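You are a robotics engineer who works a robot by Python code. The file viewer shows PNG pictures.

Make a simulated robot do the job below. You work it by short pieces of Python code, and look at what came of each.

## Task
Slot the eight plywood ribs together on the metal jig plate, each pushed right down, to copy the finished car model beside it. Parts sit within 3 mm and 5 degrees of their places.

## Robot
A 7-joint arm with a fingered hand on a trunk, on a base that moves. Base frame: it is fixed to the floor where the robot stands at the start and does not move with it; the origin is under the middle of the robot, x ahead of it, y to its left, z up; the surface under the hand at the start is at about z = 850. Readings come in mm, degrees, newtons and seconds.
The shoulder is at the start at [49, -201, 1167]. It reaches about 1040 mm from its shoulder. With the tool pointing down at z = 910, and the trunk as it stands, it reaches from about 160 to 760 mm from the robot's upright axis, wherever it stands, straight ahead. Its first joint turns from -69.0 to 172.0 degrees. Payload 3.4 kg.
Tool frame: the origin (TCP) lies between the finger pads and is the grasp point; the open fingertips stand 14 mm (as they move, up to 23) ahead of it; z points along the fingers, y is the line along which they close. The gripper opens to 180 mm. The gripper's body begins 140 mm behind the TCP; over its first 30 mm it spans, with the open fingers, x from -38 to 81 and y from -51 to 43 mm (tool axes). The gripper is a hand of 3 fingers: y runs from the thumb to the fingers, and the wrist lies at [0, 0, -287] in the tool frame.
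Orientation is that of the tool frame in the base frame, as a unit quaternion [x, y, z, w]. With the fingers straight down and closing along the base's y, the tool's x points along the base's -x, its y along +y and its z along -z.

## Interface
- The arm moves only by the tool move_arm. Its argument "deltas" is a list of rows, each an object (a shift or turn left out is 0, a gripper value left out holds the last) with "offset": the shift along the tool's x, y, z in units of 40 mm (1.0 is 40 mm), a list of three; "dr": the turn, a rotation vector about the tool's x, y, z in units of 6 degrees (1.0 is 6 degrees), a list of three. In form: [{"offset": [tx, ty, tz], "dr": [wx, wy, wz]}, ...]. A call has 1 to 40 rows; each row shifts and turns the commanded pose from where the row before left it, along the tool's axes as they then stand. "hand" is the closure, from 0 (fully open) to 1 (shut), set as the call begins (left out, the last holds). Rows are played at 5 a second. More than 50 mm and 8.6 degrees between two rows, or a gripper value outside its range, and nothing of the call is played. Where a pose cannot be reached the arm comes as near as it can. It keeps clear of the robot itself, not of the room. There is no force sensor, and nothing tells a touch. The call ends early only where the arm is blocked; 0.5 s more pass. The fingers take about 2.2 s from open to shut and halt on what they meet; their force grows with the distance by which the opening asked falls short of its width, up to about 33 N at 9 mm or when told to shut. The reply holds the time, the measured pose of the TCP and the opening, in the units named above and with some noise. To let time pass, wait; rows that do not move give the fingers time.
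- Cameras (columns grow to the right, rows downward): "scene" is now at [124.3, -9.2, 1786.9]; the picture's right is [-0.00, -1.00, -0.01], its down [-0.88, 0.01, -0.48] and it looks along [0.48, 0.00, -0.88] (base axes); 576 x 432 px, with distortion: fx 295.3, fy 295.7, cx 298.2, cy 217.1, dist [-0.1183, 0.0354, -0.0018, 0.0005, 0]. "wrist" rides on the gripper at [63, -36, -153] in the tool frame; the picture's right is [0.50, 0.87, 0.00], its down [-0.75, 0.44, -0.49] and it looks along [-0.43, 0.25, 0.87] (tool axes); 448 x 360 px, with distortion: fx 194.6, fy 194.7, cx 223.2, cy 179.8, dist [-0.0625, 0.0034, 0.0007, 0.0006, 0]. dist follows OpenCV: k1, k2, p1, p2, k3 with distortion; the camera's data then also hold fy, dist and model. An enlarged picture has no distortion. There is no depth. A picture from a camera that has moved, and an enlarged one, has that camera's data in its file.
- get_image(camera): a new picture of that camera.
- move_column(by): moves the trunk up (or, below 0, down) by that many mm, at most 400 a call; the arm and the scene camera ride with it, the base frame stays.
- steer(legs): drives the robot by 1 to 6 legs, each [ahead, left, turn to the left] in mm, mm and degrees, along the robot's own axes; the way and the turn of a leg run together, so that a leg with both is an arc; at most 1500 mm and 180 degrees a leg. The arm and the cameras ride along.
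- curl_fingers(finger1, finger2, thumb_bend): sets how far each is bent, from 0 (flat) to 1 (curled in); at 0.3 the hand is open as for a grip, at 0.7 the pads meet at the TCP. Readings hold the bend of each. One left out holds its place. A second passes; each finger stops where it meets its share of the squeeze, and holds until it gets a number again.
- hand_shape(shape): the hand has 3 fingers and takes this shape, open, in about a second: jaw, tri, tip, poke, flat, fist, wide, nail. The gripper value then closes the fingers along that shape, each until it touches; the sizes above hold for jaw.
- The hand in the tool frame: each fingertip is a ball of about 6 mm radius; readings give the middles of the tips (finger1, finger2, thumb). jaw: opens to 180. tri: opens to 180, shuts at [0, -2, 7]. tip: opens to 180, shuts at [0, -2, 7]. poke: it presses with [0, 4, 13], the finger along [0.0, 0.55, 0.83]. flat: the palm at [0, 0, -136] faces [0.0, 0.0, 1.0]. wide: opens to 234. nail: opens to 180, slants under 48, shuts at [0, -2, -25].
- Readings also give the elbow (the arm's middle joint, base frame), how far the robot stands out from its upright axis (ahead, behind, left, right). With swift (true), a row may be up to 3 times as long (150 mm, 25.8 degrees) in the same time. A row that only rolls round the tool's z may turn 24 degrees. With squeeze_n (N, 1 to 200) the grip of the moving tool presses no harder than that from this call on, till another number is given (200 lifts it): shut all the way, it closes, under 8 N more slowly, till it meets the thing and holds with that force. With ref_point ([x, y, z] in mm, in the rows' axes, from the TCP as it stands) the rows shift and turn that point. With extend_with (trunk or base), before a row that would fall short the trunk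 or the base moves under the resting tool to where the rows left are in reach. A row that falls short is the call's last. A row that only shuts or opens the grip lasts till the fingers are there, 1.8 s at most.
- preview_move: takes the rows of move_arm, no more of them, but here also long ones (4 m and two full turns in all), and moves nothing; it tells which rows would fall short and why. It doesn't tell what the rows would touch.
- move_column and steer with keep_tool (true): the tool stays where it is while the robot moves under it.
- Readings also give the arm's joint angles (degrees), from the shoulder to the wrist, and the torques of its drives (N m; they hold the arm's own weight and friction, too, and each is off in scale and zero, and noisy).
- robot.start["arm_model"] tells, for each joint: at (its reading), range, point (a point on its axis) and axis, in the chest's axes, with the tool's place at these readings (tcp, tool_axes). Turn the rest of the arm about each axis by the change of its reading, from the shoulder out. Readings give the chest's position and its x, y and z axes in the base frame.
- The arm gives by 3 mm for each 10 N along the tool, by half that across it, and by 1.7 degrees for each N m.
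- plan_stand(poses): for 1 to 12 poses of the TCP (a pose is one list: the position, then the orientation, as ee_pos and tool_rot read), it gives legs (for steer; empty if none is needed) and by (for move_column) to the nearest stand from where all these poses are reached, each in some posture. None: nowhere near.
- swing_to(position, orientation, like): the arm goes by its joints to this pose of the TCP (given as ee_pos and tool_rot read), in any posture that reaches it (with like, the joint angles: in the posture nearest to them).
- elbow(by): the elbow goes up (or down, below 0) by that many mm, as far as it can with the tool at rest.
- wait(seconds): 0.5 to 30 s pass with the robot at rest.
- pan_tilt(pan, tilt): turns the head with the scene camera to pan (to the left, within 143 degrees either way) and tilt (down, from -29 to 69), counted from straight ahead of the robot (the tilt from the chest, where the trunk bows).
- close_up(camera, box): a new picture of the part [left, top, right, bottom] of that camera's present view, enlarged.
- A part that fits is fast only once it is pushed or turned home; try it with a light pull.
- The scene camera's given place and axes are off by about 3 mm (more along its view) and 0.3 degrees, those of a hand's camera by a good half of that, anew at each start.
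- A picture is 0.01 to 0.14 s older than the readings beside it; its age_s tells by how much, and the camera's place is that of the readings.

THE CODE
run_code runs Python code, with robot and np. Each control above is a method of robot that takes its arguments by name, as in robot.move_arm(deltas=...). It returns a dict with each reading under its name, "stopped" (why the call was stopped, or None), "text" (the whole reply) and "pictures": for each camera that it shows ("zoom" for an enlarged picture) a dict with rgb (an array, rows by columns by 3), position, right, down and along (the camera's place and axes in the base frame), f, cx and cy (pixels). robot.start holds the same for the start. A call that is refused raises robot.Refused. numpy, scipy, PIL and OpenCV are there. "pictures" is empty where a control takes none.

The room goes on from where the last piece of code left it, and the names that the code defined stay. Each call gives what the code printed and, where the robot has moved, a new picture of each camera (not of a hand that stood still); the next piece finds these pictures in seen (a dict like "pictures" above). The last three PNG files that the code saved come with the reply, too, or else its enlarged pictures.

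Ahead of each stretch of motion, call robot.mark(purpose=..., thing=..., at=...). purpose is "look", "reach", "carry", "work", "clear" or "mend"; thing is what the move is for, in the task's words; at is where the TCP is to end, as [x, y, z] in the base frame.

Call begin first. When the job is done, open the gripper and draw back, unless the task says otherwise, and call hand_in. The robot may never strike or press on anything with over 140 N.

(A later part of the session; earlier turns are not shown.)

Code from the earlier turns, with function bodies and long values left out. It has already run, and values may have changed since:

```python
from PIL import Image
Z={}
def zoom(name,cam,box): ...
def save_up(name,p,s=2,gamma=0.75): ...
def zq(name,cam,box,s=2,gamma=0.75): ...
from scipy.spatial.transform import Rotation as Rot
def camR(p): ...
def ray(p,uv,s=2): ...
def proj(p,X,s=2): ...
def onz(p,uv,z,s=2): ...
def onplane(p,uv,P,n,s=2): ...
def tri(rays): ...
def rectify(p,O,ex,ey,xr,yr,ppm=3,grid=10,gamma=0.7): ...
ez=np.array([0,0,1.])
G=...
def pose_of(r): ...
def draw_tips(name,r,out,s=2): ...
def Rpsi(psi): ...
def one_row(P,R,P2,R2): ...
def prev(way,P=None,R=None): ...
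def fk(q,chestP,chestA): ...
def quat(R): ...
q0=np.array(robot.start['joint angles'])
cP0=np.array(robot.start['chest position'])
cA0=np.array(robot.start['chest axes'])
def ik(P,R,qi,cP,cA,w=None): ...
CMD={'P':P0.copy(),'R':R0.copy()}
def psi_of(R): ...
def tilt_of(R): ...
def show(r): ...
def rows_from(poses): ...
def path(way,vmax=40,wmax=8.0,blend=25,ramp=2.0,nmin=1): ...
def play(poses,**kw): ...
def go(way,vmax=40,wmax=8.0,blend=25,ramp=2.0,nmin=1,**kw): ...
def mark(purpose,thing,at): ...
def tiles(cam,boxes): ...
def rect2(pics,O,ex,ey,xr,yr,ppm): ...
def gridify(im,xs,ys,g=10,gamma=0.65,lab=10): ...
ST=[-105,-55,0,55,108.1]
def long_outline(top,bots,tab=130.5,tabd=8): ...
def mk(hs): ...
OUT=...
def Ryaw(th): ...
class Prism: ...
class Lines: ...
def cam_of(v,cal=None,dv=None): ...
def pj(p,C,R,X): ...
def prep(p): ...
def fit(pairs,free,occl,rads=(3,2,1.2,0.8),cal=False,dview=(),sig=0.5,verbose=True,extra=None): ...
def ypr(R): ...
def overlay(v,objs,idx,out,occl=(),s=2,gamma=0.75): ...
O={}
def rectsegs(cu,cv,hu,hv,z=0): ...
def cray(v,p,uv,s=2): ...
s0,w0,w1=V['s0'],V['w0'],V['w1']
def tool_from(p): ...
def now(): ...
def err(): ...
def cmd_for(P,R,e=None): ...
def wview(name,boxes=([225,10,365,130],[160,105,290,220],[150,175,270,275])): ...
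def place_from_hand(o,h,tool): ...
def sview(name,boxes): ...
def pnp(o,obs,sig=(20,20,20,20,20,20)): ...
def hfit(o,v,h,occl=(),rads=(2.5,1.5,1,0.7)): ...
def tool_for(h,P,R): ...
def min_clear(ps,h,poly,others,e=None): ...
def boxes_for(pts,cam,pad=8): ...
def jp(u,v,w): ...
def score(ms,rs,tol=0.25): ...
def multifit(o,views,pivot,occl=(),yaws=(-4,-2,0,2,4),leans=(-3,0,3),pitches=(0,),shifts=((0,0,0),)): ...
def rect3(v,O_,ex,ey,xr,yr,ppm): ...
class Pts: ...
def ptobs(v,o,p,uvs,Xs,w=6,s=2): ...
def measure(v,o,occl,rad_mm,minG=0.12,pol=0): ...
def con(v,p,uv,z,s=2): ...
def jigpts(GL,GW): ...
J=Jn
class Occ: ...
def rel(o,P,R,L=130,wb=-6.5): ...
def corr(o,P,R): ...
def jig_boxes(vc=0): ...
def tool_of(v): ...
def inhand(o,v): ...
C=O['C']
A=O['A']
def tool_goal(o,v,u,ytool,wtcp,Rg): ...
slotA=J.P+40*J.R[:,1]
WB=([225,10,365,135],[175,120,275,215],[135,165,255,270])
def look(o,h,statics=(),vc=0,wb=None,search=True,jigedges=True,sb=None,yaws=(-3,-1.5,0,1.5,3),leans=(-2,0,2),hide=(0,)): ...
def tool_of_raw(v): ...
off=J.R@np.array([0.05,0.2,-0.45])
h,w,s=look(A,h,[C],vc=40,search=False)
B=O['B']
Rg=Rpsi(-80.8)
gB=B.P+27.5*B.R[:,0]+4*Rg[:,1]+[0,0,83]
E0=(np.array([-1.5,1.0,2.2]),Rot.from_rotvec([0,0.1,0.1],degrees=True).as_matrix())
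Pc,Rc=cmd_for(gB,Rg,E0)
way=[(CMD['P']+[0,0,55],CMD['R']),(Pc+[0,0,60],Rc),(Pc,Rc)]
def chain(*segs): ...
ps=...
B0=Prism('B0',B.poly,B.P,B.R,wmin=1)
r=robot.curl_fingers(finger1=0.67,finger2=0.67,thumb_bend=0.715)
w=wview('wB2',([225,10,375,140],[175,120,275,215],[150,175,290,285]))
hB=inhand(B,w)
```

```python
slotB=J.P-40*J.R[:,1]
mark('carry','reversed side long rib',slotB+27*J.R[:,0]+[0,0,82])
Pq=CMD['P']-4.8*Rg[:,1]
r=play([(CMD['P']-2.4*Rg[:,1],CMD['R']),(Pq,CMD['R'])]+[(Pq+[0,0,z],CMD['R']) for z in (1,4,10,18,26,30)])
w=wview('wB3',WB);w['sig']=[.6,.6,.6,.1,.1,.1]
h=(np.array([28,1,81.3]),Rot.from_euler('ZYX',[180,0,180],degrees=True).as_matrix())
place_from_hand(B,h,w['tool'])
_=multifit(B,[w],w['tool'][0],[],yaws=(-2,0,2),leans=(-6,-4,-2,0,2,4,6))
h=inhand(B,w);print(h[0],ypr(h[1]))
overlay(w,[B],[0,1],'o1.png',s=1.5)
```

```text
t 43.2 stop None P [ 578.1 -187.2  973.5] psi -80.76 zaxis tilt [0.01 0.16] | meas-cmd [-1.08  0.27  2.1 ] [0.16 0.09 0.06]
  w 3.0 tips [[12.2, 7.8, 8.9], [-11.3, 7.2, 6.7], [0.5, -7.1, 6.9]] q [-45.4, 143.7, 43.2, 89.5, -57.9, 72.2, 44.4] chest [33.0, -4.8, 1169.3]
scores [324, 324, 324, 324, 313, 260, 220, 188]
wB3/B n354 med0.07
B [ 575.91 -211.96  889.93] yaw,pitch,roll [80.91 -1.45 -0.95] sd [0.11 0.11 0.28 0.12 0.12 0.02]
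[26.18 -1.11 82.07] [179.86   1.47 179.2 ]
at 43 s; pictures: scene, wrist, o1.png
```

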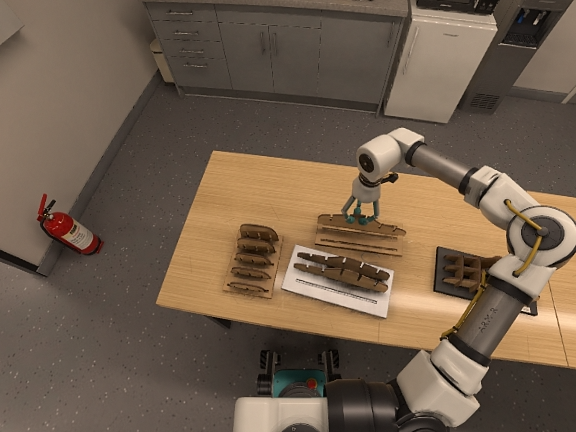

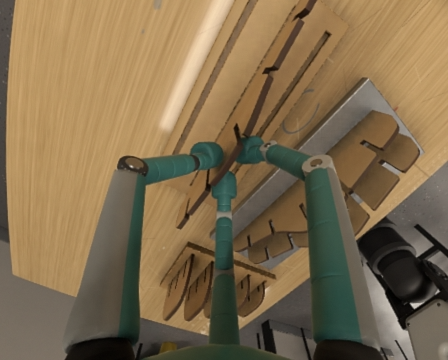

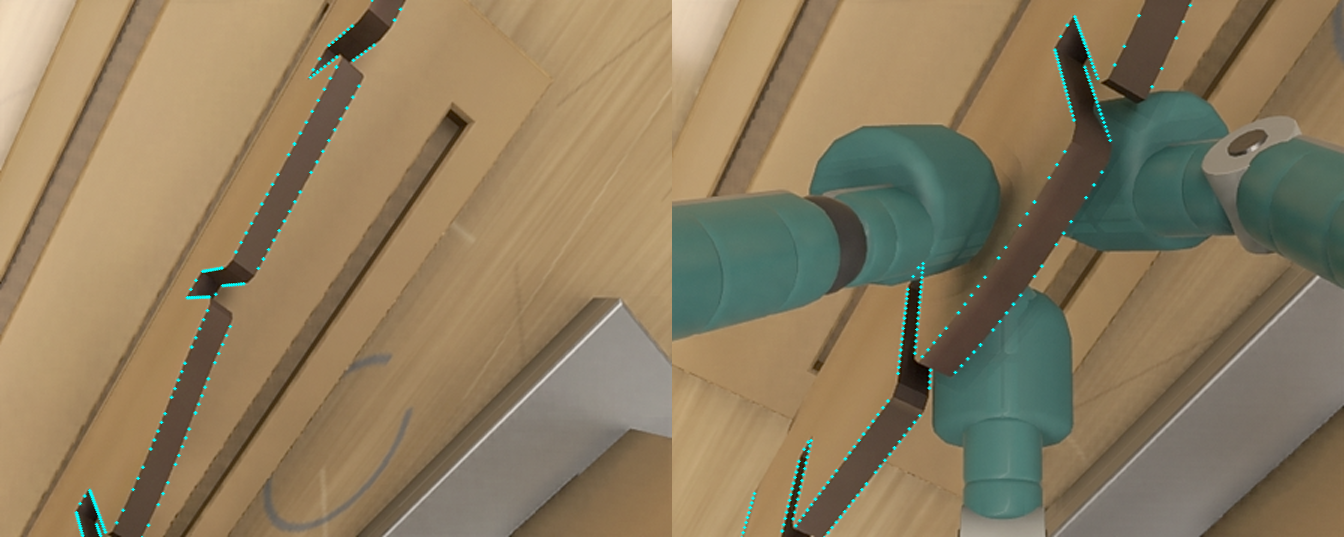

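```python
Pt,Rt=corr(B,slotB+off+[0,0,13],J.R)
Ra=CMD['R'];zc=1075
def Rm(f):
    rv=Rot.from_matrix(Rt@Ra.T).as_rotvec();return Rot.from_rotvec(rv*f).as_matrix()@Ra
print(Rot.from_matrix(Rt@Ra.T).as_rotvec(degrees=True))
p0=CMD['P']
ps=chain(([(np.r_[p0[:2]+[-15,2],zc],Rm(0.12)),(np.r_[(p0[:2]+Pt[:2])/2,zc],Rm(0.56)),(np.r_[Pt[:2]+[-4,1],zc],Rt),(Pt+[0,0,0],Rt)],dict(vmax=24,wmax=8,blend=16,ramp=3)))
print(len(ps),'clear',min_clear(ps,h,B.poly,[A,C]))
print(robot.preview_move(deltas=rows_from(ps))['text'])
print(np.array([np.r_[p,psi_of(R)] for p,R in ps]))
```

```text
[ -1.87  -1.82 172.4 ]
31 clear 22.423404678465197
every row is in reach
fingertips at the last pose, as now bent (base frame): [[370.0, -133.0, 953.0], [363.0, -156.0, 953.0], [353.0, -140.0, 953.0]]
[[ 578.61 -187.4   975.31  -81.48]
 [ 576.91 -187.17  987.04  -83.82]
 [ 574.08 -186.79 1006.59  -87.73]
 [ 570.69 -186.34 1030.04  -92.41]
 [ 567.29 -185.89 1053.5   -97.09]
 [ 561.28 -184.83 1073.36 -103.57]
 [ 551.6  -182.79 1075.   -111.48]
 [ 541.75 -180.68 1075.   -119.38]
 [ 531.91 -178.58 1075.   -127.28]
 [ 522.06 -176.47 1075.   -135.18]
 [ 512.21 -174.37 1075.   -143.08]
 [ 502.36 -172.27 1075.   -150.98]
 [ 492.51 -170.16 1075.   -158.88]
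 [ 482.66 -168.06 1075.   -166.78]
 [ 472.72 -165.94 1075.   -174.68]
 [ 461.63 -163.64 1075.    177.41]
 [ 449.8  -161.22 1075.    169.51]
 [ 437.98 -158.81 1075.    161.61]
 [ 426.15 -156.39 1075.    153.71]
 [ 414.32 -153.97 1075.    145.81]
 [ 402.49 -151.56 1075.    137.91]
 [ 390.67 -149.14 1075.    130.  ]
 [ 378.84 -146.73 1075.    122.1 ]
 [ 367.01 -144.31 1075.    114.2 ]
 [ 356.81 -142.24 1065.36  107.16]
 [ 357.2  -142.36 1041.68  106.88]
 [ 358.01 -142.56 1017.99  106.88]
 [ 358.83 -142.76  994.3   106.88]
 [ 359.51 -142.93  974.56  106.88]
 [ 359.91 -143.04  962.72  106.88]
 [ 360.05 -143.07  958.77  106.88]]
at 43 s; pictures: scene, wrist
```

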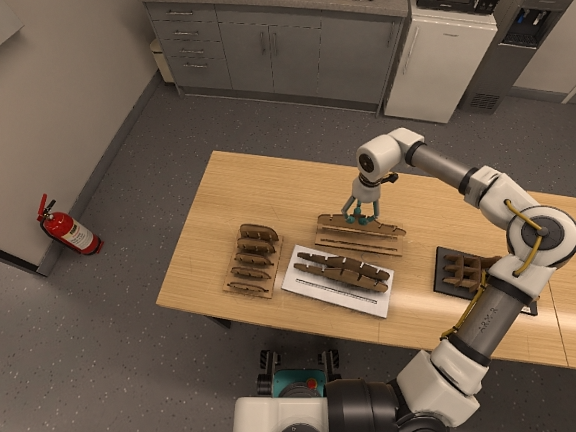

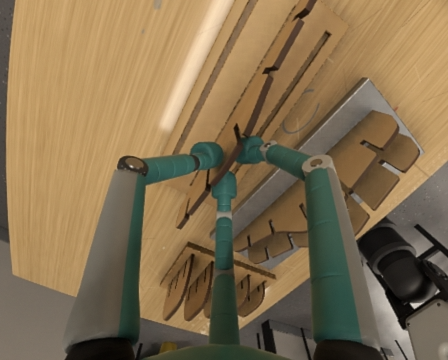

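```python
ps=chain(([(np.r_[p0[:2]+[-15,2],zc],Rm(0.12)),(np.r_[(p0[:2]+Pt[:2])/2,zc],Rm(0.56)),(np.r_[Pt[:2]+[-4,1],zc],Rt),(Pt+[0,0,5],Rt)],dict(vmax=24,wmax=8,blend=16,ramp=3)))
r=play(ps)
WB2=([225,0,370,135],[175,120,275,215],[135,165,255,270])
h,w,s=look(B,h,[C,A],vc=-40,wb=WB2,hide=(0,40),jigedges=False,leans=(-4,-2,0,2,4));rel(B,slotB+off,J.R)
B.wmin=-99;overlay(s,[B,J,C,A],[0],'o2.png',[A,B,C]);overlay(w,[B,J,C,A],[0,2],'o1.png',[A,B,C],s=1.5);B.wmin=1
```

```text
t 50.0 stop None P [ 358.3 -142.4  966. ] psi 107.09 zaxis tilt [1.02 1.32] | meas-cmd [-1.75  0.67  2.23] [ 0.19  0.2  -0.21]
  w 3.0 tips [[12.2, 7.8, 8.9], [-11.3, 7.2, 6.7], [0.5, -7.1, 6.9]] q [-48.7, 128.0, 64.2, 129.2, -71.9, 78.4, -92.2] chest [31.2, -4.5, 1169.1]
scores [327, 327, 327, 327, 327, 327, 326, 317]
w18/B n360 med0.07
B [ 366.65 -115.84  884.76] yaw,pitch,roll [-106.79   -0.59   -0.23] sd [0.11 0.1  0.27 0.12 0.12 0.02]
w18/B n359 med0.09; s18/B n394 med0.08; w18/C n320 med0.08; s18/C n272 med0.10; w18/A n274 med0.11; s18/A n250 med0.11
B [ 366.25 -114.95  884.04] yaw,pitch,roll [-106.75   -0.56   -0.16] sd [0.07 0.09 0.22 0.09 0.08 0.03]
w18 [-0.21 -0.93  0.39  0.08 -0.01 -0.05]
s18 [ 0.13 -0.13  0.07 -0.   -0.   -0.01]
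in hand [25.53 -1.17 82.31] [179.7    2.1  179.27]
rel [-1.96 -2.81 19.09] ypr [-0.07 -0.56 -0.15] | bottom ends [-1.89 -2.67 11.32] [-1.9  -2.99 13.87]
at 50 s; pictures: scene, wrist, o2.png, o1.png
```

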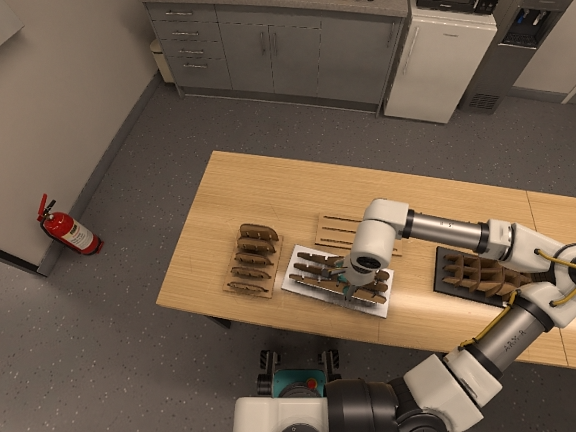

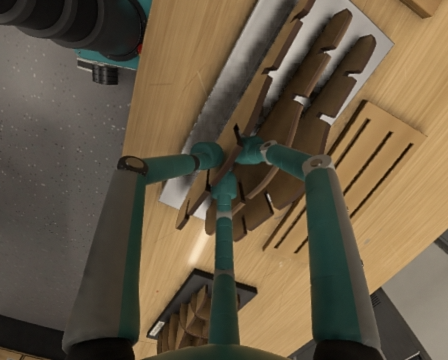

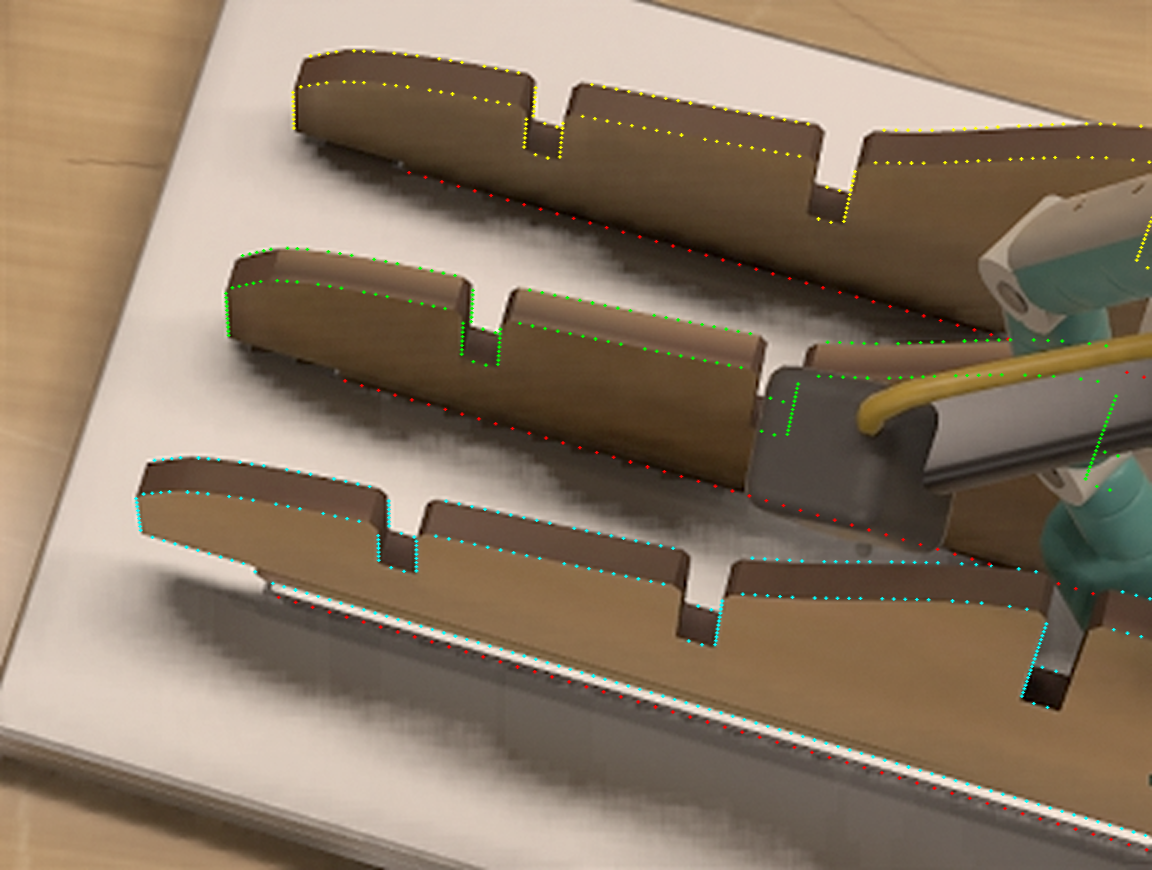

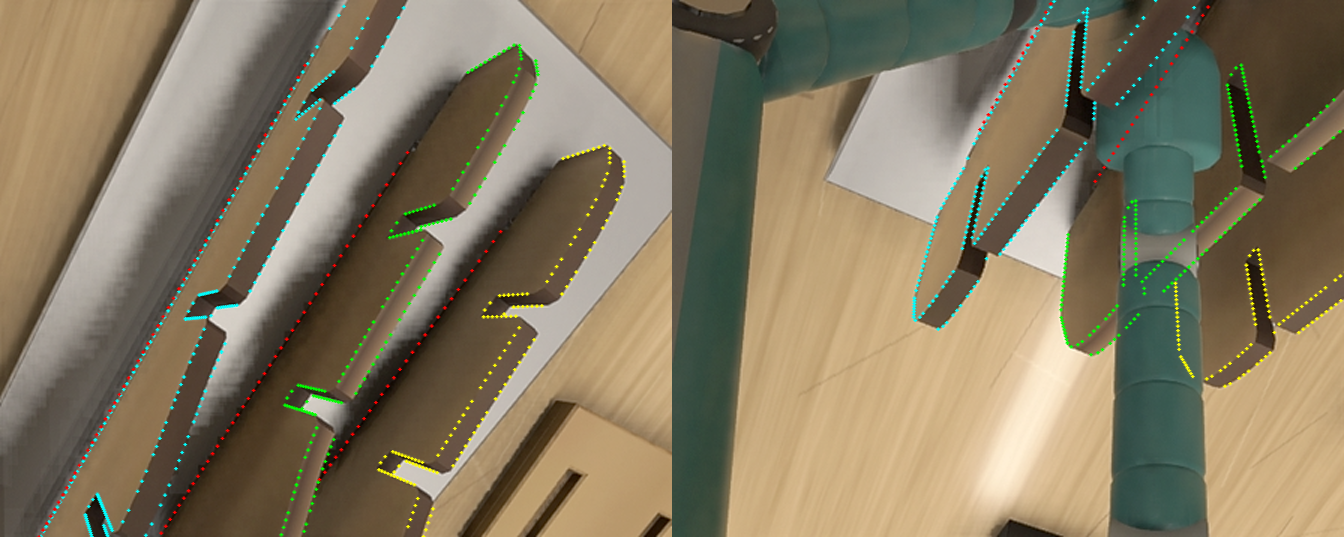

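```python
def corr2(o,v,P,R):
    Pm,Rm_=tool_of(v);D=R@o.R.T
    return CMD['P']+(P+D@(Pm-o.P)-Pm),D@CMD['R']
r=go([corr2(B,w,slotB+off+[0,0,9.8],J.R)],vmax=4,wmax=1.2,nmin=3)
h,w,s=look(B,h,[C,A],vc=-40,wb=WB2,hide=(0,40),jigedges=False,search=False);d,a,e=rel(B,slotB+off,J.R)
```

```text
t 51.4 stop None P [ 359.8 -146.2  956.7] psi 107.09 zaxis tilt [1.43 1.34] | meas-cmd [-1.98  0.27  2.5 ] [-0.28  0.09 -0.28]
  w 3.0 tips [[12.2, 7.8, 8.9], [-11.3, 7.2, 6.7], [0.5, -7.1, 6.9]] q [-49.3, 127.5, 63.3, 129.7, -73.6, 77.4, -92.2] chest [31.3, -4.5, 1169.1]
w19/B n361 med0.09; s19/B n389 med0.07; w19/C n317 med0.09; s19/C n284 med0.11; w19/A n269 med0.11; s19/A n238 med0.13
B [ 368.82 -118.06  874.38] yaw,pitch,roll [-106.78   -0.45    0.23] sd [0.07 0.09 0.22 0.09 0.08 0.03]
w19 [-0.09 -0.29  0.28  0.05  0.05 -0.08]
s19 [ 0.21  0.01  0.68 -0.   -0.   -0.  ]
in hand [25.5  -1.17 82.24] [179.71   2.13 179.28]
rel [0.28 0.55 9.44] ypr [-0.1  -0.45  0.24] | bottom ends [0.34 0.79 1.91] [0.33 0.35 3.97]
at 51 s; pictures: scene, wrist, 213_zoom.png, 215_zoom.png, 216_zoom.png
```

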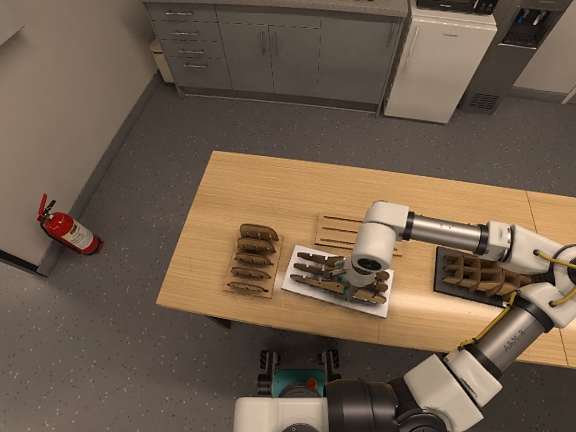

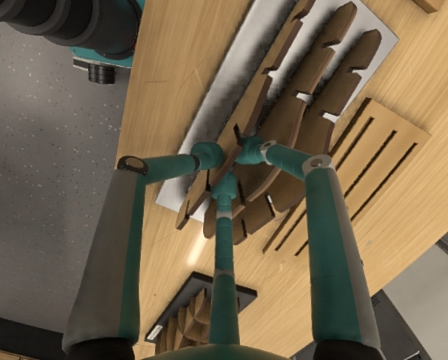

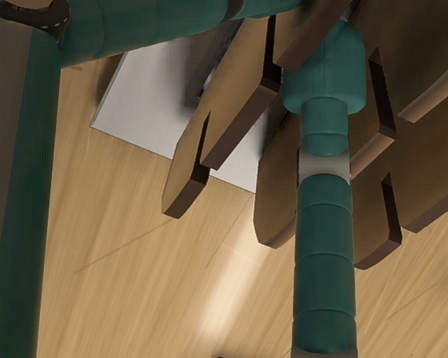

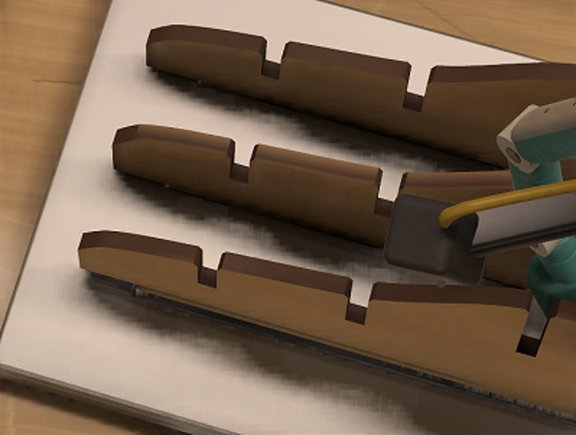

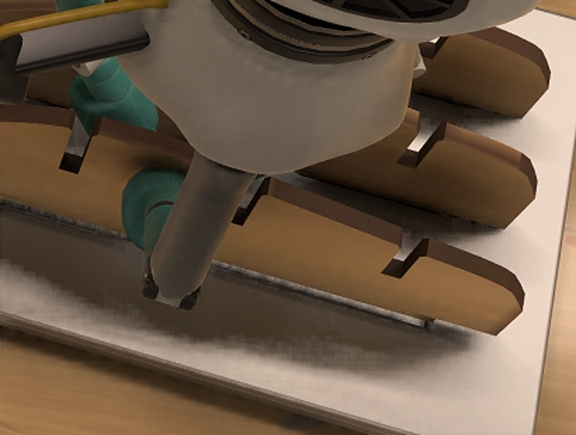

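```python
Pa,Ra=corr2(B,w,slotB+off+[0,0,8.5],J.R)
r=play([(Pa,Ra)]+[(Pa-[0,0,z],Ra) for z in (1,3,5,7,8.5,9.5)])
h,w,s=look(B,h,[C,A],vc=-40,wb=WB2,hide=(0,40),jigedges=False,search=False);d,a,e=rel(B,slotB+off,J.R)
overlay(s,[B,J,C,A],[0],'o2.png',[A,B,C])
```

```text
t 53.0 stop None P [ 360.6 -145.4  946.5] psi 106.51 zaxis tilt [1.4  1.76] | meas-cmd [-0.92  1.37  2.96] [-0.38  0.01  0.2 ]
  w 3.0 tips [[12.2, 7.8, 8.9], [-11.3, 7.2, 6.7], [0.5, -7.1, 6.9]] q [-46.0, 127.9, 58.7, 130.2, -73.0, 74.3, -93.7] chest [31.9, -5.4, 1164.9]
w20/B n362 med0.08; s20/B n374 med0.09; w20/C n298 med0.09; s20/C n280 med0.11; w20/A n233 med0.10; s20/A n229 med0.12
B [ 368.34 -117.59  865.05] yaw,pitch,roll [-106.56    0.09   -0.23] sd [0.07 0.09 0.22 0.09 0.08 0.03]
w20 [ 0.57 -0.75  0.13  0.06 -0.    0.05]
s20 [ 0.22  0.06  0.77  0.   -0.01 -0.04]
in hand [25.5  -1.34 81.99] [-179.99    2.12  179.04]
rel [-0.03 -0.05  0.11] ypr [ 0.13  0.09 -0.22] | bottom ends [-0.04 -0.36 -6.18] [-0.04  0.21 -6.61]
at 53 s; pictures: scene, wrist, o2.png
```

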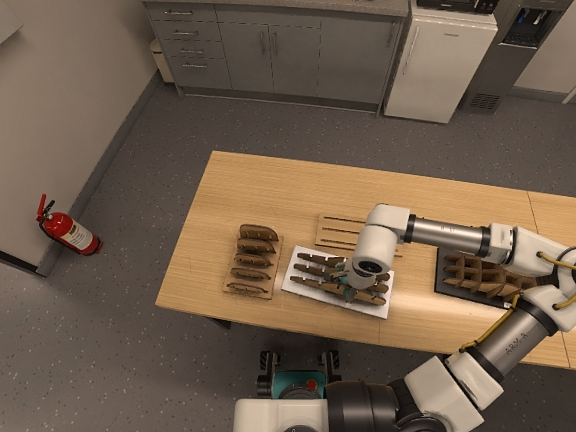

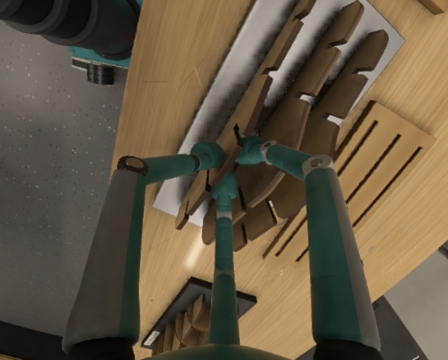

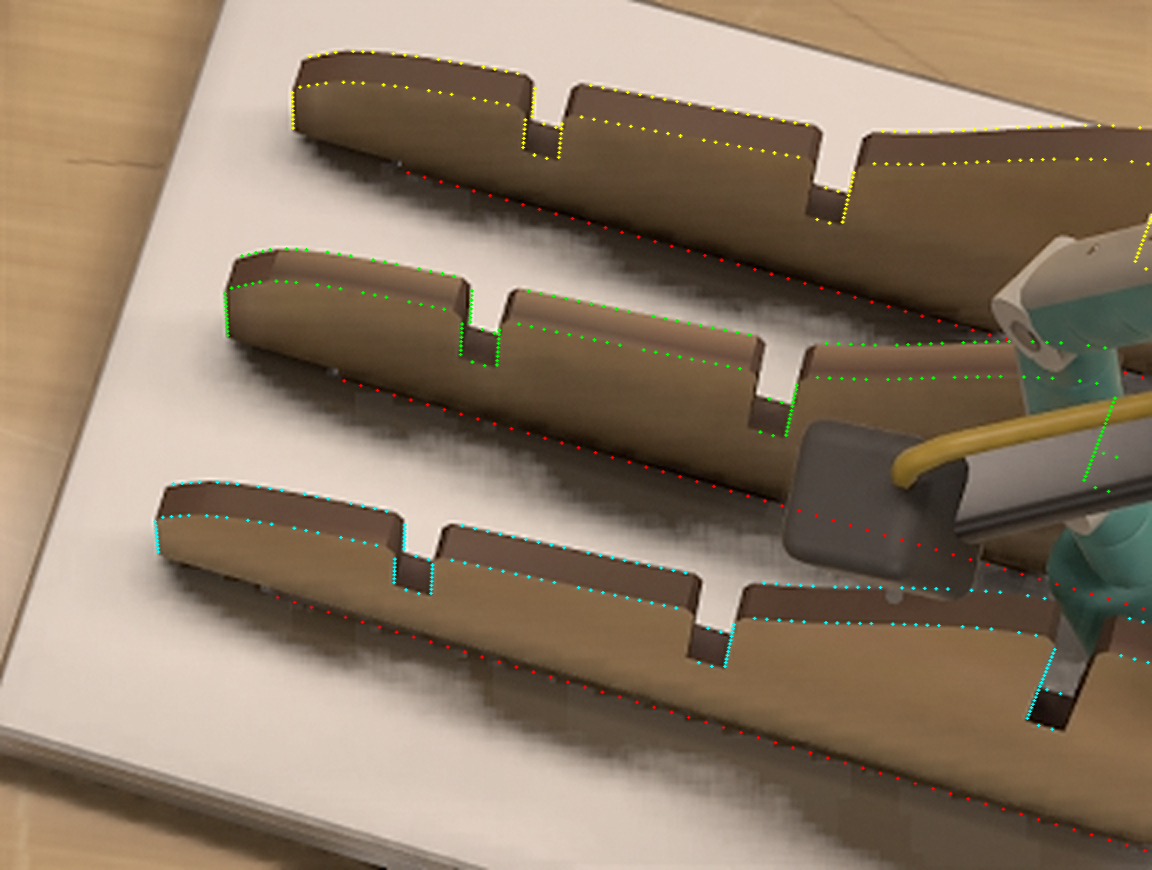

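```python
mark('work','press side long rib home',CMD['P']-[0,0,3])
r=play([(CMD['P']-[0,0,z],CMD['R']) for z in (1.5,3,3)])
mark('clear','side long rib',CMD['P']+[0,0,70])
r=play([(CMD['P']+[0,0,z],CMD['R']) for z in (2,3.5,3.5)],hand=0.83)
h,w,s=look(B,h,[C,A],vc=-40,wb=WB2,hide=(0,40),jigedges=False,search=False);d,a,e=rel(B,slotB+off,J.R)
# cross rib outlines from the start pictures
XG={}
ims=[]
for k,(n,a,b) in G.items():
    a=con(s0,Z[n],a,860.9);b=con(s0,Z[n],b,860.9);d=b-a;e=d/np.linalg.norm(d);nrm=np.array([-e[1],e[0],0])
    XG[k]=((a+b)/2+nrm*4.4,np.degrees(np.arctan2(d[1],d[0])));print(k,XG[k],np.linalg.norm(d))
s0['pics']+=[Z['c2'],Z['c3']]
for i,k in enumerate(('X5','X4')):
    R=Ryaw(XG[k][1]);Image.fromarray(gridify(*rect3(s0,XG[k][0]-3*R[:,1],R[:,0],ez,(-75,75),(-10,105),7))).save('r%d.png'%i)
```

```text
t 53.7 stop None P [ 360.7 -144.6  945.6] psi 106.51 zaxis tilt [1.49 1.83] | meas-cmd [-0.82  2.17  5.06] [-0.31 -0.08  0.2 ]
  w 3.0 tips [[12.2, 7.8, 8.9], [-11.1, 7.0, 6.5], [0.5, -7.1, 6.9]] q [-46.0, 127.9, 58.6, 130.3, -73.3, 74.0, -93.6] chest [33.2, -4.4, 1166.4]
t 54.9 stop None P [ 360.4 -145.1  946.2] psi 106.51 zaxis tilt [1.33 1.85] | meas-cmd [-1.12  1.67  2.16] [-0.29  0.08  0.2 ]
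  w 31.7 tips [[20.4, 10.3, 7.3], [-20.5, 11.5, 6.8], [-0.3, -22.8, 8.1]] q [-45.9, 127.9, 58.6, 130.2, -73.0, 74.2, -93.7] chest [33.1, -4.7, 1166.3]
w21/B n382 med0.08; s21/B n376 med0.08; w21/C n326 med0.08; s21/C n289 med0.10; w21/A n231 med0.10; s21/A n221 med0.11
B [ 368.31 -117.58  864.95] yaw,pitch,roll [-106.55    0.11    0.01] sd [0.07 0.09 0.22 0.09 0.08 0.03]
w21 [ 0.57 -0.77  0.18  0.05  0.    0.05]
s21 [ 0.11 -0.06  0.2  -0.01 -0.01 -0.03]
in hand [25.66 -1.26 81.84] [-179.99    2.13  179.28]
rel [-0.03 -0.08  0.  ] ypr [0.13 0.11 0.02] | bottom ends [-0.04 -0.37 -6.25] [-0.04  0.22 -6.74]
X5 (array([558.94, 134.2 , 860.9 ]), np.float64(-99.18889997443311)) 136.0962883067162
X4 (array([514.07, 141.29, 860.9 ]), np.float64(-99.01566550643129)) 136.2049111756052
X3 (array([469.65, 148.14, 860.9 ]), np.float64(-99.03620669794071)) 136.27838081745776
X2 (array([424.87, 155.33, 860.9 ]), np.float64(-99.05100324433212)) 136.48535906836815
X1 (array([380.46, 162.49, 860.9 ]), np.float64(-99.12467554934192)) 136.44912062469612
at 55 s; pictures: scene, wrist, r0.png, r1.png
```

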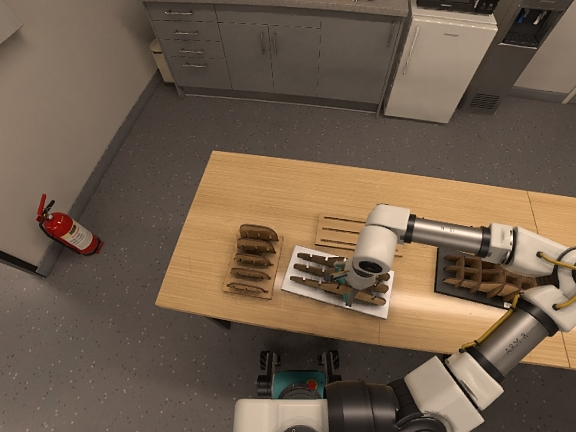

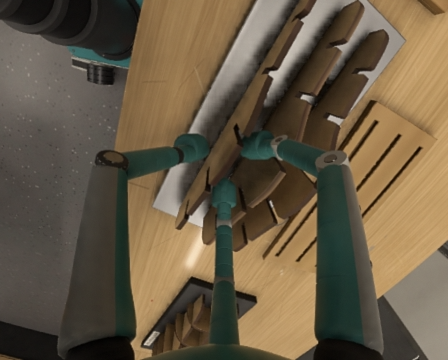

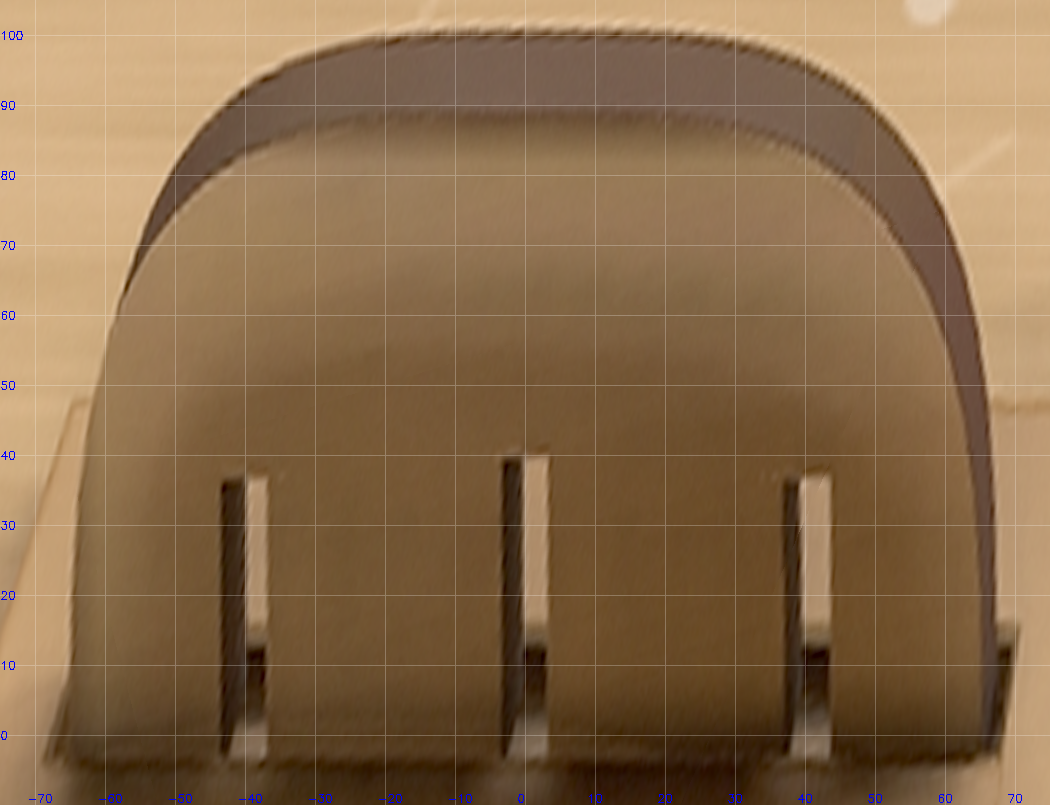

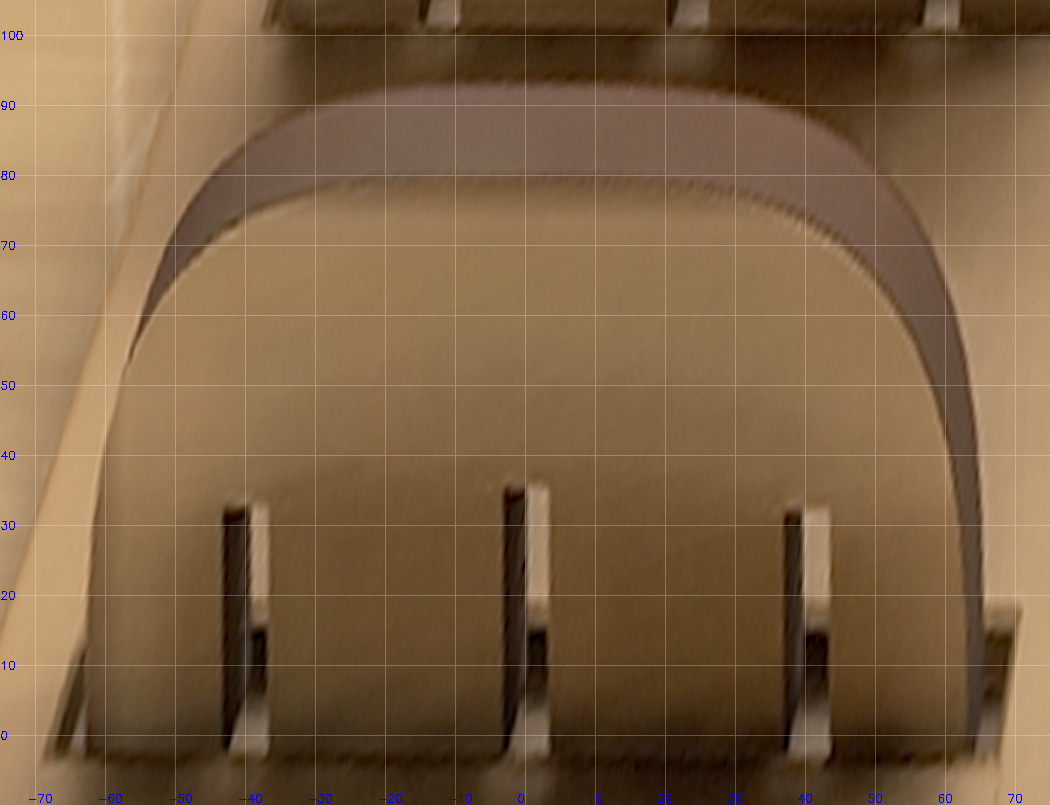

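```python
XS={'X1':(0,48.2,56.0),'X2':(1,60.8,62.0),'X5':(2,98.4,65.0),'X4':(3,88.5,62.8),'X3':(4,72.4,59.5)}
SB={'side':[21.3,27.8,46.6,41.6,33.6],'centre':[24.3,30.2,49.3,44.2,36]}
def cross_outline(k,H=None,a=None,n=3.45,ds=0.2):
    i,H0,a0=XS[k];H=H or H0;a=a or a0
    t=np.linspace(0,np.pi,2001);u=-a*np.sign(np.cos(t))*abs(np.cos(t))**(2/n);w=H*np.sin(t)**(2/n);w[0]=w[-1]=0
    s_=np.r_[0,np.cumsum(np.hypot(np.diff(u),np.diff(w)))];q=np.linspace(0,s_[-1],int(s_[-1]/4.2))
    pts=list(zip(np.interp(q,s_,u),np.interp(q,s_,w)))
    for c,kind in ((40,'side'),(0,'centre'),(-40,'side')):
        b=SB[kind][i]+ds;pts+=[(c+4.4,0),(c+3.2,3),(c+3.2,b),(c-3.2,b),(c-3.2,3),(c-4.4,0)]
    return np.array(pts)
XR={}
for k in XS:
    XR[k]=O[k]=Prism(k,cross_outline(k),XG[k][0]-[0,0,9.8],Ryaw(-99.1),wmin=11)
XL=list(XR.values())
_=fit([(s0,o) for o in XL],{o:[2,0.3,2,0.3,0.2,0.3] for o in XL},XL,rads=(2,1.2,0.8))
overlay(s0,XL,[6],'o1.png',XL);overlay(s0,XL,[7],'o2.png',XL)
# planned assembly laid over the model
mv=dict(cam='scene',name='m',pics=[Z['m1'],Z['m2']])
ca=con(mv,Z['m1'],(131,652),862);cb=con(mv,Z['m2'],(946,830),862);cc=con(mv,Z['m2'],(873,268),862)
th=np.degrees(np.arctan2(*(cb-ca)[1::-1]));Mc=(ca+cc)/2;print(Mc,th,np.linalg.norm(cb-ca),np.linalg.norm(cc-cb))
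def assembly(P,R):
    out=[Prism('m'+n,OUT[kind],P+v*R[:,1],R,wmin=1) for n,kind,v in (('far','side',40),('mid','centre',0),('near','side',-40))]
    return out+[Prism('m'+k,XR[k].poly,P+ST[XS[k][0]]*R[:,0],R@Ryaw(90),wmin=1) for k in XS]
MA=assembly(Mc,Ryaw(th))
overlay(mv,MA,[1],'o3.png',MA)
```

```text
s0/X1 n105 med0.06; s0/X2 n135 med0.06; s0/X5 n252 med0.07; s0/X4 n220 med0.07; s0/X3 n170 med0.15
X1 [380.43 162.99 851.26] yaw,pitch,roll [-99.07   0.02   0.07] sd [0.26 0.25 1.01 0.22 0.2  0.1 ]
X2 [424.82 155.6  851.59] yaw,pitch,roll [-99.07   0.02   0.16] sd [0.22 0.26 0.88 0.21 0.19 0.09]
X5 [558.89 134.39 850.79] yaw,pitch,roll [-99.06   0.05  -0.08] sd [0.16 0.27 0.65 0.17 0.16 0.09]
X4 [514.01 141.39 851.94] yaw,pitch,roll [-99.03   0.07   0.07] sd [0.17 0.27 0.71 0.18 0.17 0.09]
X3 [469.71 148.68 850.47] yaw,pitch,roll [-99.16  -0.01  -0.12] sd [0.21 0.27 0.84 0.21 0.19 0.11]
[ 395.79 -625.62  862.  ] -106.04583609743148 339.0512589493321 159.61281085348983
at 55 s; pictures: o1.png, o2.png, o3.png
```

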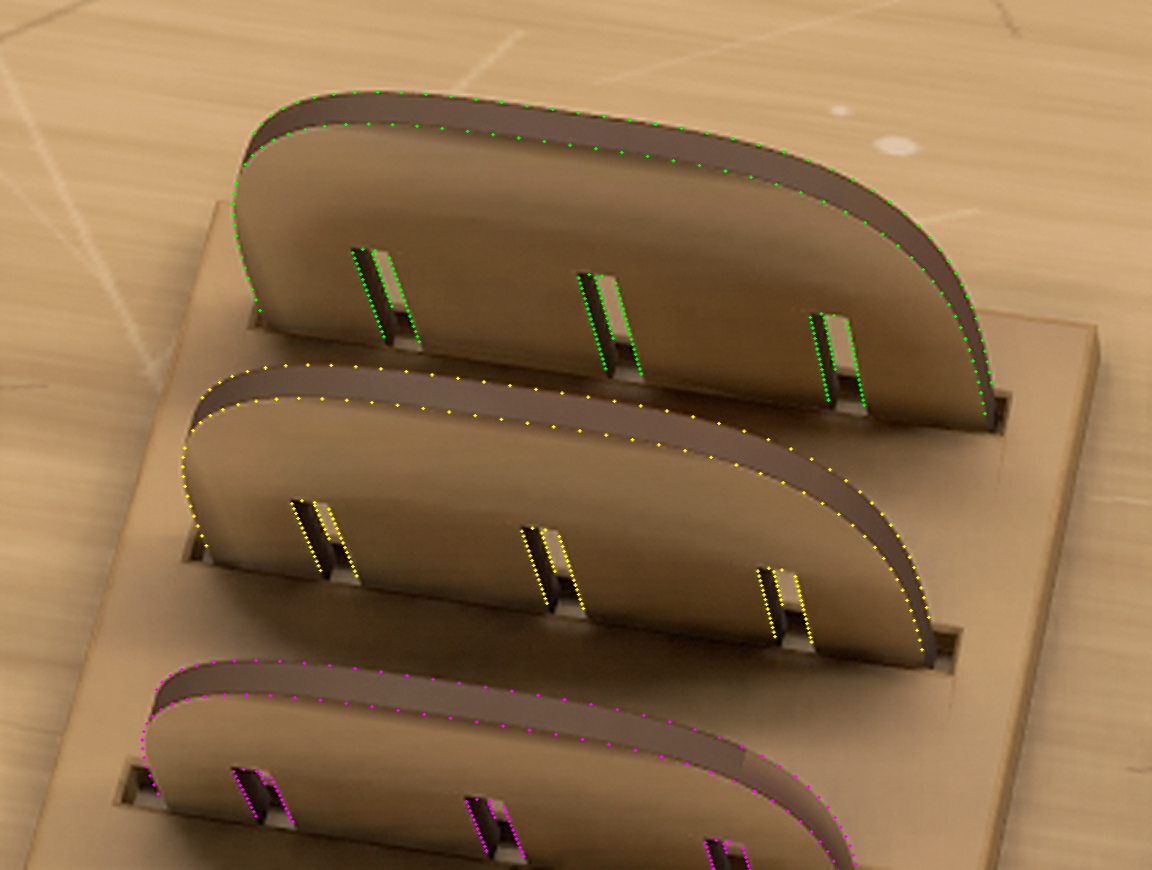

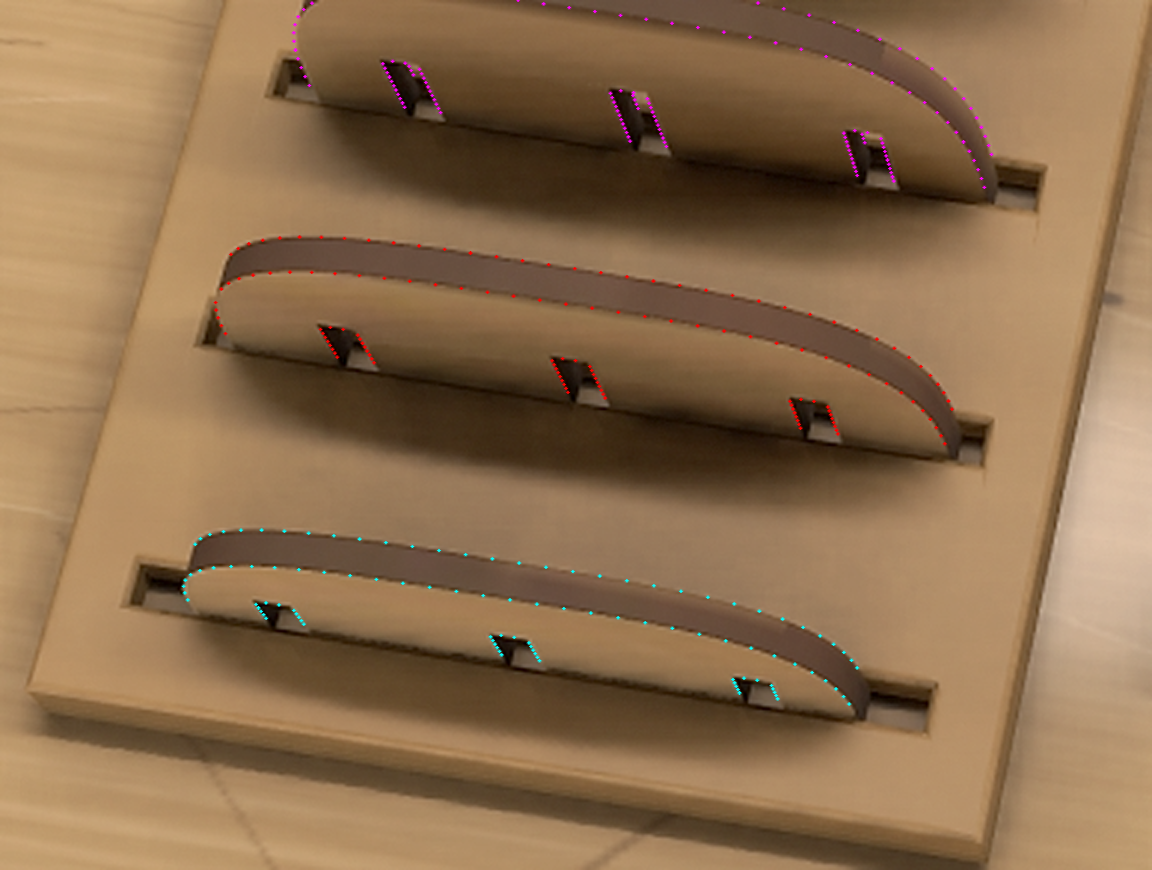

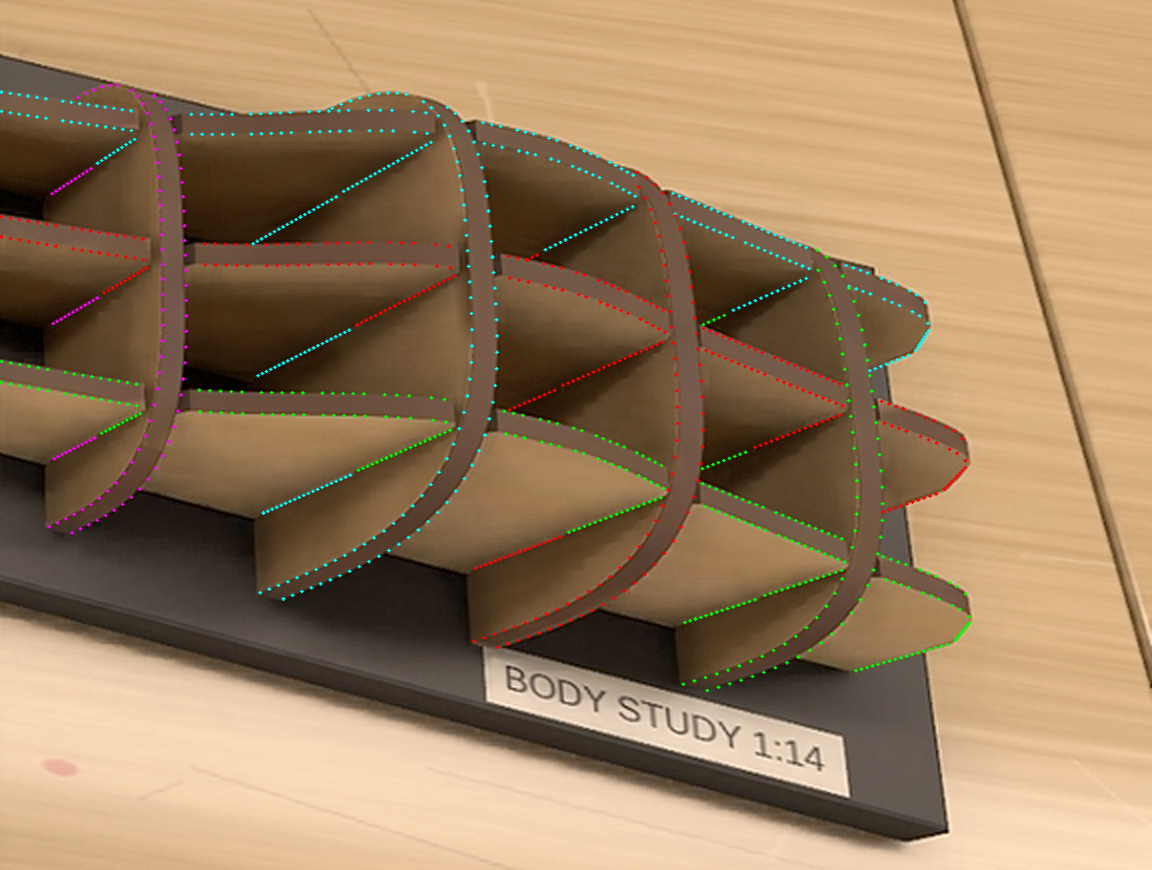

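```python
for k in XS:
    o=XR[k];best=[]
    for da in (-1.2,-0.8,-0.4,0,0.4):
        for dH in (-0.6,0,0.6):
            o.set(cross_outline(k,XS[k][1]+dH,XS[k][2]+da));P_,R_=o.P.copy(),o.R.copy()
            ms,rs=fit([(s0,o)],{o:[2,0.3,2,0.3,0.2,0.3]},XL,rads=(1,0.7),verbose=False);best.append((score(ms,rs,0.15)/sum(m['w'].sum() for m in ms),da,dH));o.P,o.R=P_,R_
    best.sort(reverse=True);print(k,np.array(best[:3]).ravel())
    XS[k]=(XS[k][0],XS[k][1]+0*best[0][2],XS[k][2]+best[0][1]);o.set(cross_outline(k))
print(XS)
def stn(k): return J.P+off+ST[XS[k][0]]*J.R[:,0]
for dy in (300,340):
    sh=np.array([0,dy,0]);w_=[(CMD['P']+[0,0,65],-253.3)]
    for i,k in enumerate(('X5','X4','X3','X2','X1')):
        g=XR[k].P+[0,0,XS[k][1]-8]-sh;t=stn(k)+[0,0,XS[k][1]]-sh;pp=-261 if i==0 else -81
        w_+=[(np.r_[g[:2],1010],pp),(g,pp),(np.r_[g[:2],1060],pp),(np.r_[t[:2],1070],-163),(t+[0,0,10],-163),(np.r_[t[:2],1010],-163)]
    for n in (13,19,31):
        try: print(dy,n,prev(w_[:n],CMD['P'],CMD['R']))
        except Exception as ex: print(dy,n,ex)
    for k in XS:
        g=XR[k].P+[0,0,XS[k][1]-8];t=stn(k)+[0,0,2*XS[k][1]]
        a=ik(g,Rpsi(-81),np.r_[q0[:6],40],cP0+sh,cA0);b=ik(t,Rpsi(-163),np.r_[q0[:6],-50],cP0+sh,cA0);print(k,a[0].round(),round(a[2]),b[0].round(),round(b[2]))
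```

```text
X1 [ 0.89  0.    0.6   0.89  0.    0.    0.87  0.   -0.6 ]
X2 [ 0.86  0.    0.    0.85  0.    0.6   0.84  0.   -0.6 ]
X5 [ 0.78  0.    0.    0.78  0.    0.6   0.77  0.   -0.6 ]
X4 [ 0.78  0.   -0.6   0.78  0.    0.    0.78  0.    0.6 ]
X3 [ 0.67 -0.4   0.6   0.66 -0.4   0.    0.66 -0.8   0.6 ]
{'X1': (0, 48.2, 56.0), 'X2': (1, 60.8, 62.0), 'X5': (2, 98.4, 65.0), 'X4': (3, 88.5, 62.8), 'X3': (4, 72.4, 59.1)}
300 13 every row is in reach
300 19 every row is in reach
300 31 row 24 goes too far
X1 [-49. 135.  50. 126. -77.  66.  78.] 12 [-23. 115.  27. 112. -71.  79. -41.] 32
X2 [-49. 135.  50. 118. -74.  68.  71.] 12 [ -7. 113.  12. 110. -69.  81. -49.] 34
X5 [-54. 140.  54.  93. -67.  75.  51.] 7 [ 10. 118.  -1. 104. -62.  87. -61.] 28
X4 [-52. 138.  52. 102. -68.  72.  57.] 9 [ 19. 118. -14. 102. -64.  86. -69.] 29
X3 [-50. 136.  51. 110. -71.  69.  64.] 11 [ 27. 116. -26.  99. -66.  84. -76.] 31
340 13 every row is in reach
340 19 every row is in reach
340 31 row 24 goes too far
X1 [-44. 129.  44. 127. -77.  66.  72.] 17 [-16. 113.  19. 109. -71.  79. -48.] 34
X2 [-45. 130.  45. 119. -74.  68.  65.] 17 [  0. 113.   3. 107. -69.  81. -56.] 34
X5 [-51. 137.  49.  93. -66.  74.  47.] 10 [ 13. 119.  -7. 100. -62.  87. -68.] 28
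X4 [-48. 134.  48. 102. -68.  72.  53.] 13 [ 21. 118. -18.  97. -64.  86. -75.] 29
X3 [-47. 132.  46. 111. -71.  69.  59.] 15 [ 27. 116. -29.  93. -66.  84. -82.] 31
at 55 s; pictures: scene, wrist
```

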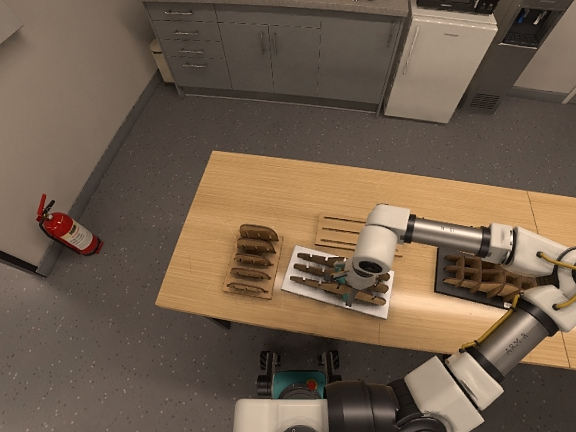

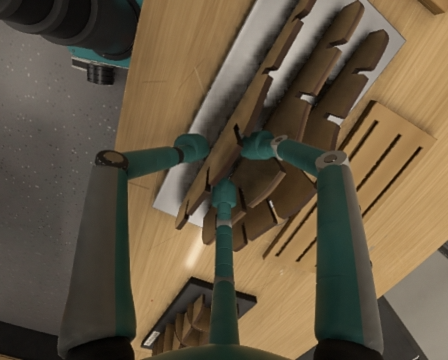

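```python
Rup=Rpsi(-253.3)
r=go([(CMD['P']+1.5*CMD['R'][:,1]*[1,1,0]+[0,0,25],CMD['R']),(CMD['P']+[0,0,62],Rup)],vmax=18,blend=8)
Pb,Rb=now()
mark('reach','tallest cross rib',XR['X5'].P+[0,0,90])
r=robot.steer(legs=[[0,320,0]]);print(r['text'])
Pa_,Ra_=now()
D=Ra_@Rb.T;CMD['P']=Pa_+D@(CMD['P']-Pb);CMD['R']=Ryaw(r['robot x, y, heading'][2])@CMD['R'];show(r)
```

```text
t 56.6 stop None P [ 360.7 -146.4 1007.7] psi 106.67 zaxis tilt [0.25 0.04] | meas-cmd [-0.82  0.37  1.66] [ 0.04 -0.25  0.03]
  w 29.9 tips [[19.7, 10.7, 6.6], [-18.8, 11.0, 7.0], [-0.3, -22.8, 8.1]] q [-42.1, 129.3, 62.7, 126.2, -65.4, 81.3, -96.1] chest [31.9, -5.3, 1170.7]
t: 59.0
ee_pos: [360.6, 173.3, 1008.5]
tool_rot: [0.803, 0.595, 0.003, 0.0]
gripper_width: 29.9
shape: jaw
bend: [0.63, 0.63, 0.64]
fingertips: [[19.7, 10.7, 6.6], [-18.8, 11.0, 7.0], [-0.3, -22.8, 8.1]]
joint angles: [-42.1, 128.5, 62.6, 126.4, -65.6, 81.5, -96.6]
joint torques: [12.81, 8.72, 11.43, -3.24, 1.2, -0.11, -0.17]
elbow: [250.3, -162.4, 1336.1]
trunk travel left (down, up): [-277.0, 266.0]
robot x, y, heading: [1.0, 321.8, -0.2]
stands out: [470.0, 262.0, 247.0, 569.0]
chest position: [31.6, 317.4, 1170.6]
chest axes: [[0.9953, -0.0045, -0.0967], [0.005, 1.0, 0.0047], [0.0967, -0.0052, 0.9953]]
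head pan, tilt: [-0.2, 61.0]
t 59.0 stop None P [ 360.6  173.3 1008.5] psi 106.93 zaxis tilt [0.28 0.2 ] | meas-cmd [-0.66  1.77  4.08] [ 0.2  -0.28 -0.03]
  w 29.9 tips [[19.7, 10.7, 6.6], [-18.8, 11.0, 7.0], [-0.3, -22.8, 8.1]] q [-42.1, 128.5, 62.6, 126.4, -65.6, 81.5, -96.6] chest [31.6, 317.4, 1170.6]
at 59 s; pictures: scene, wrist
```

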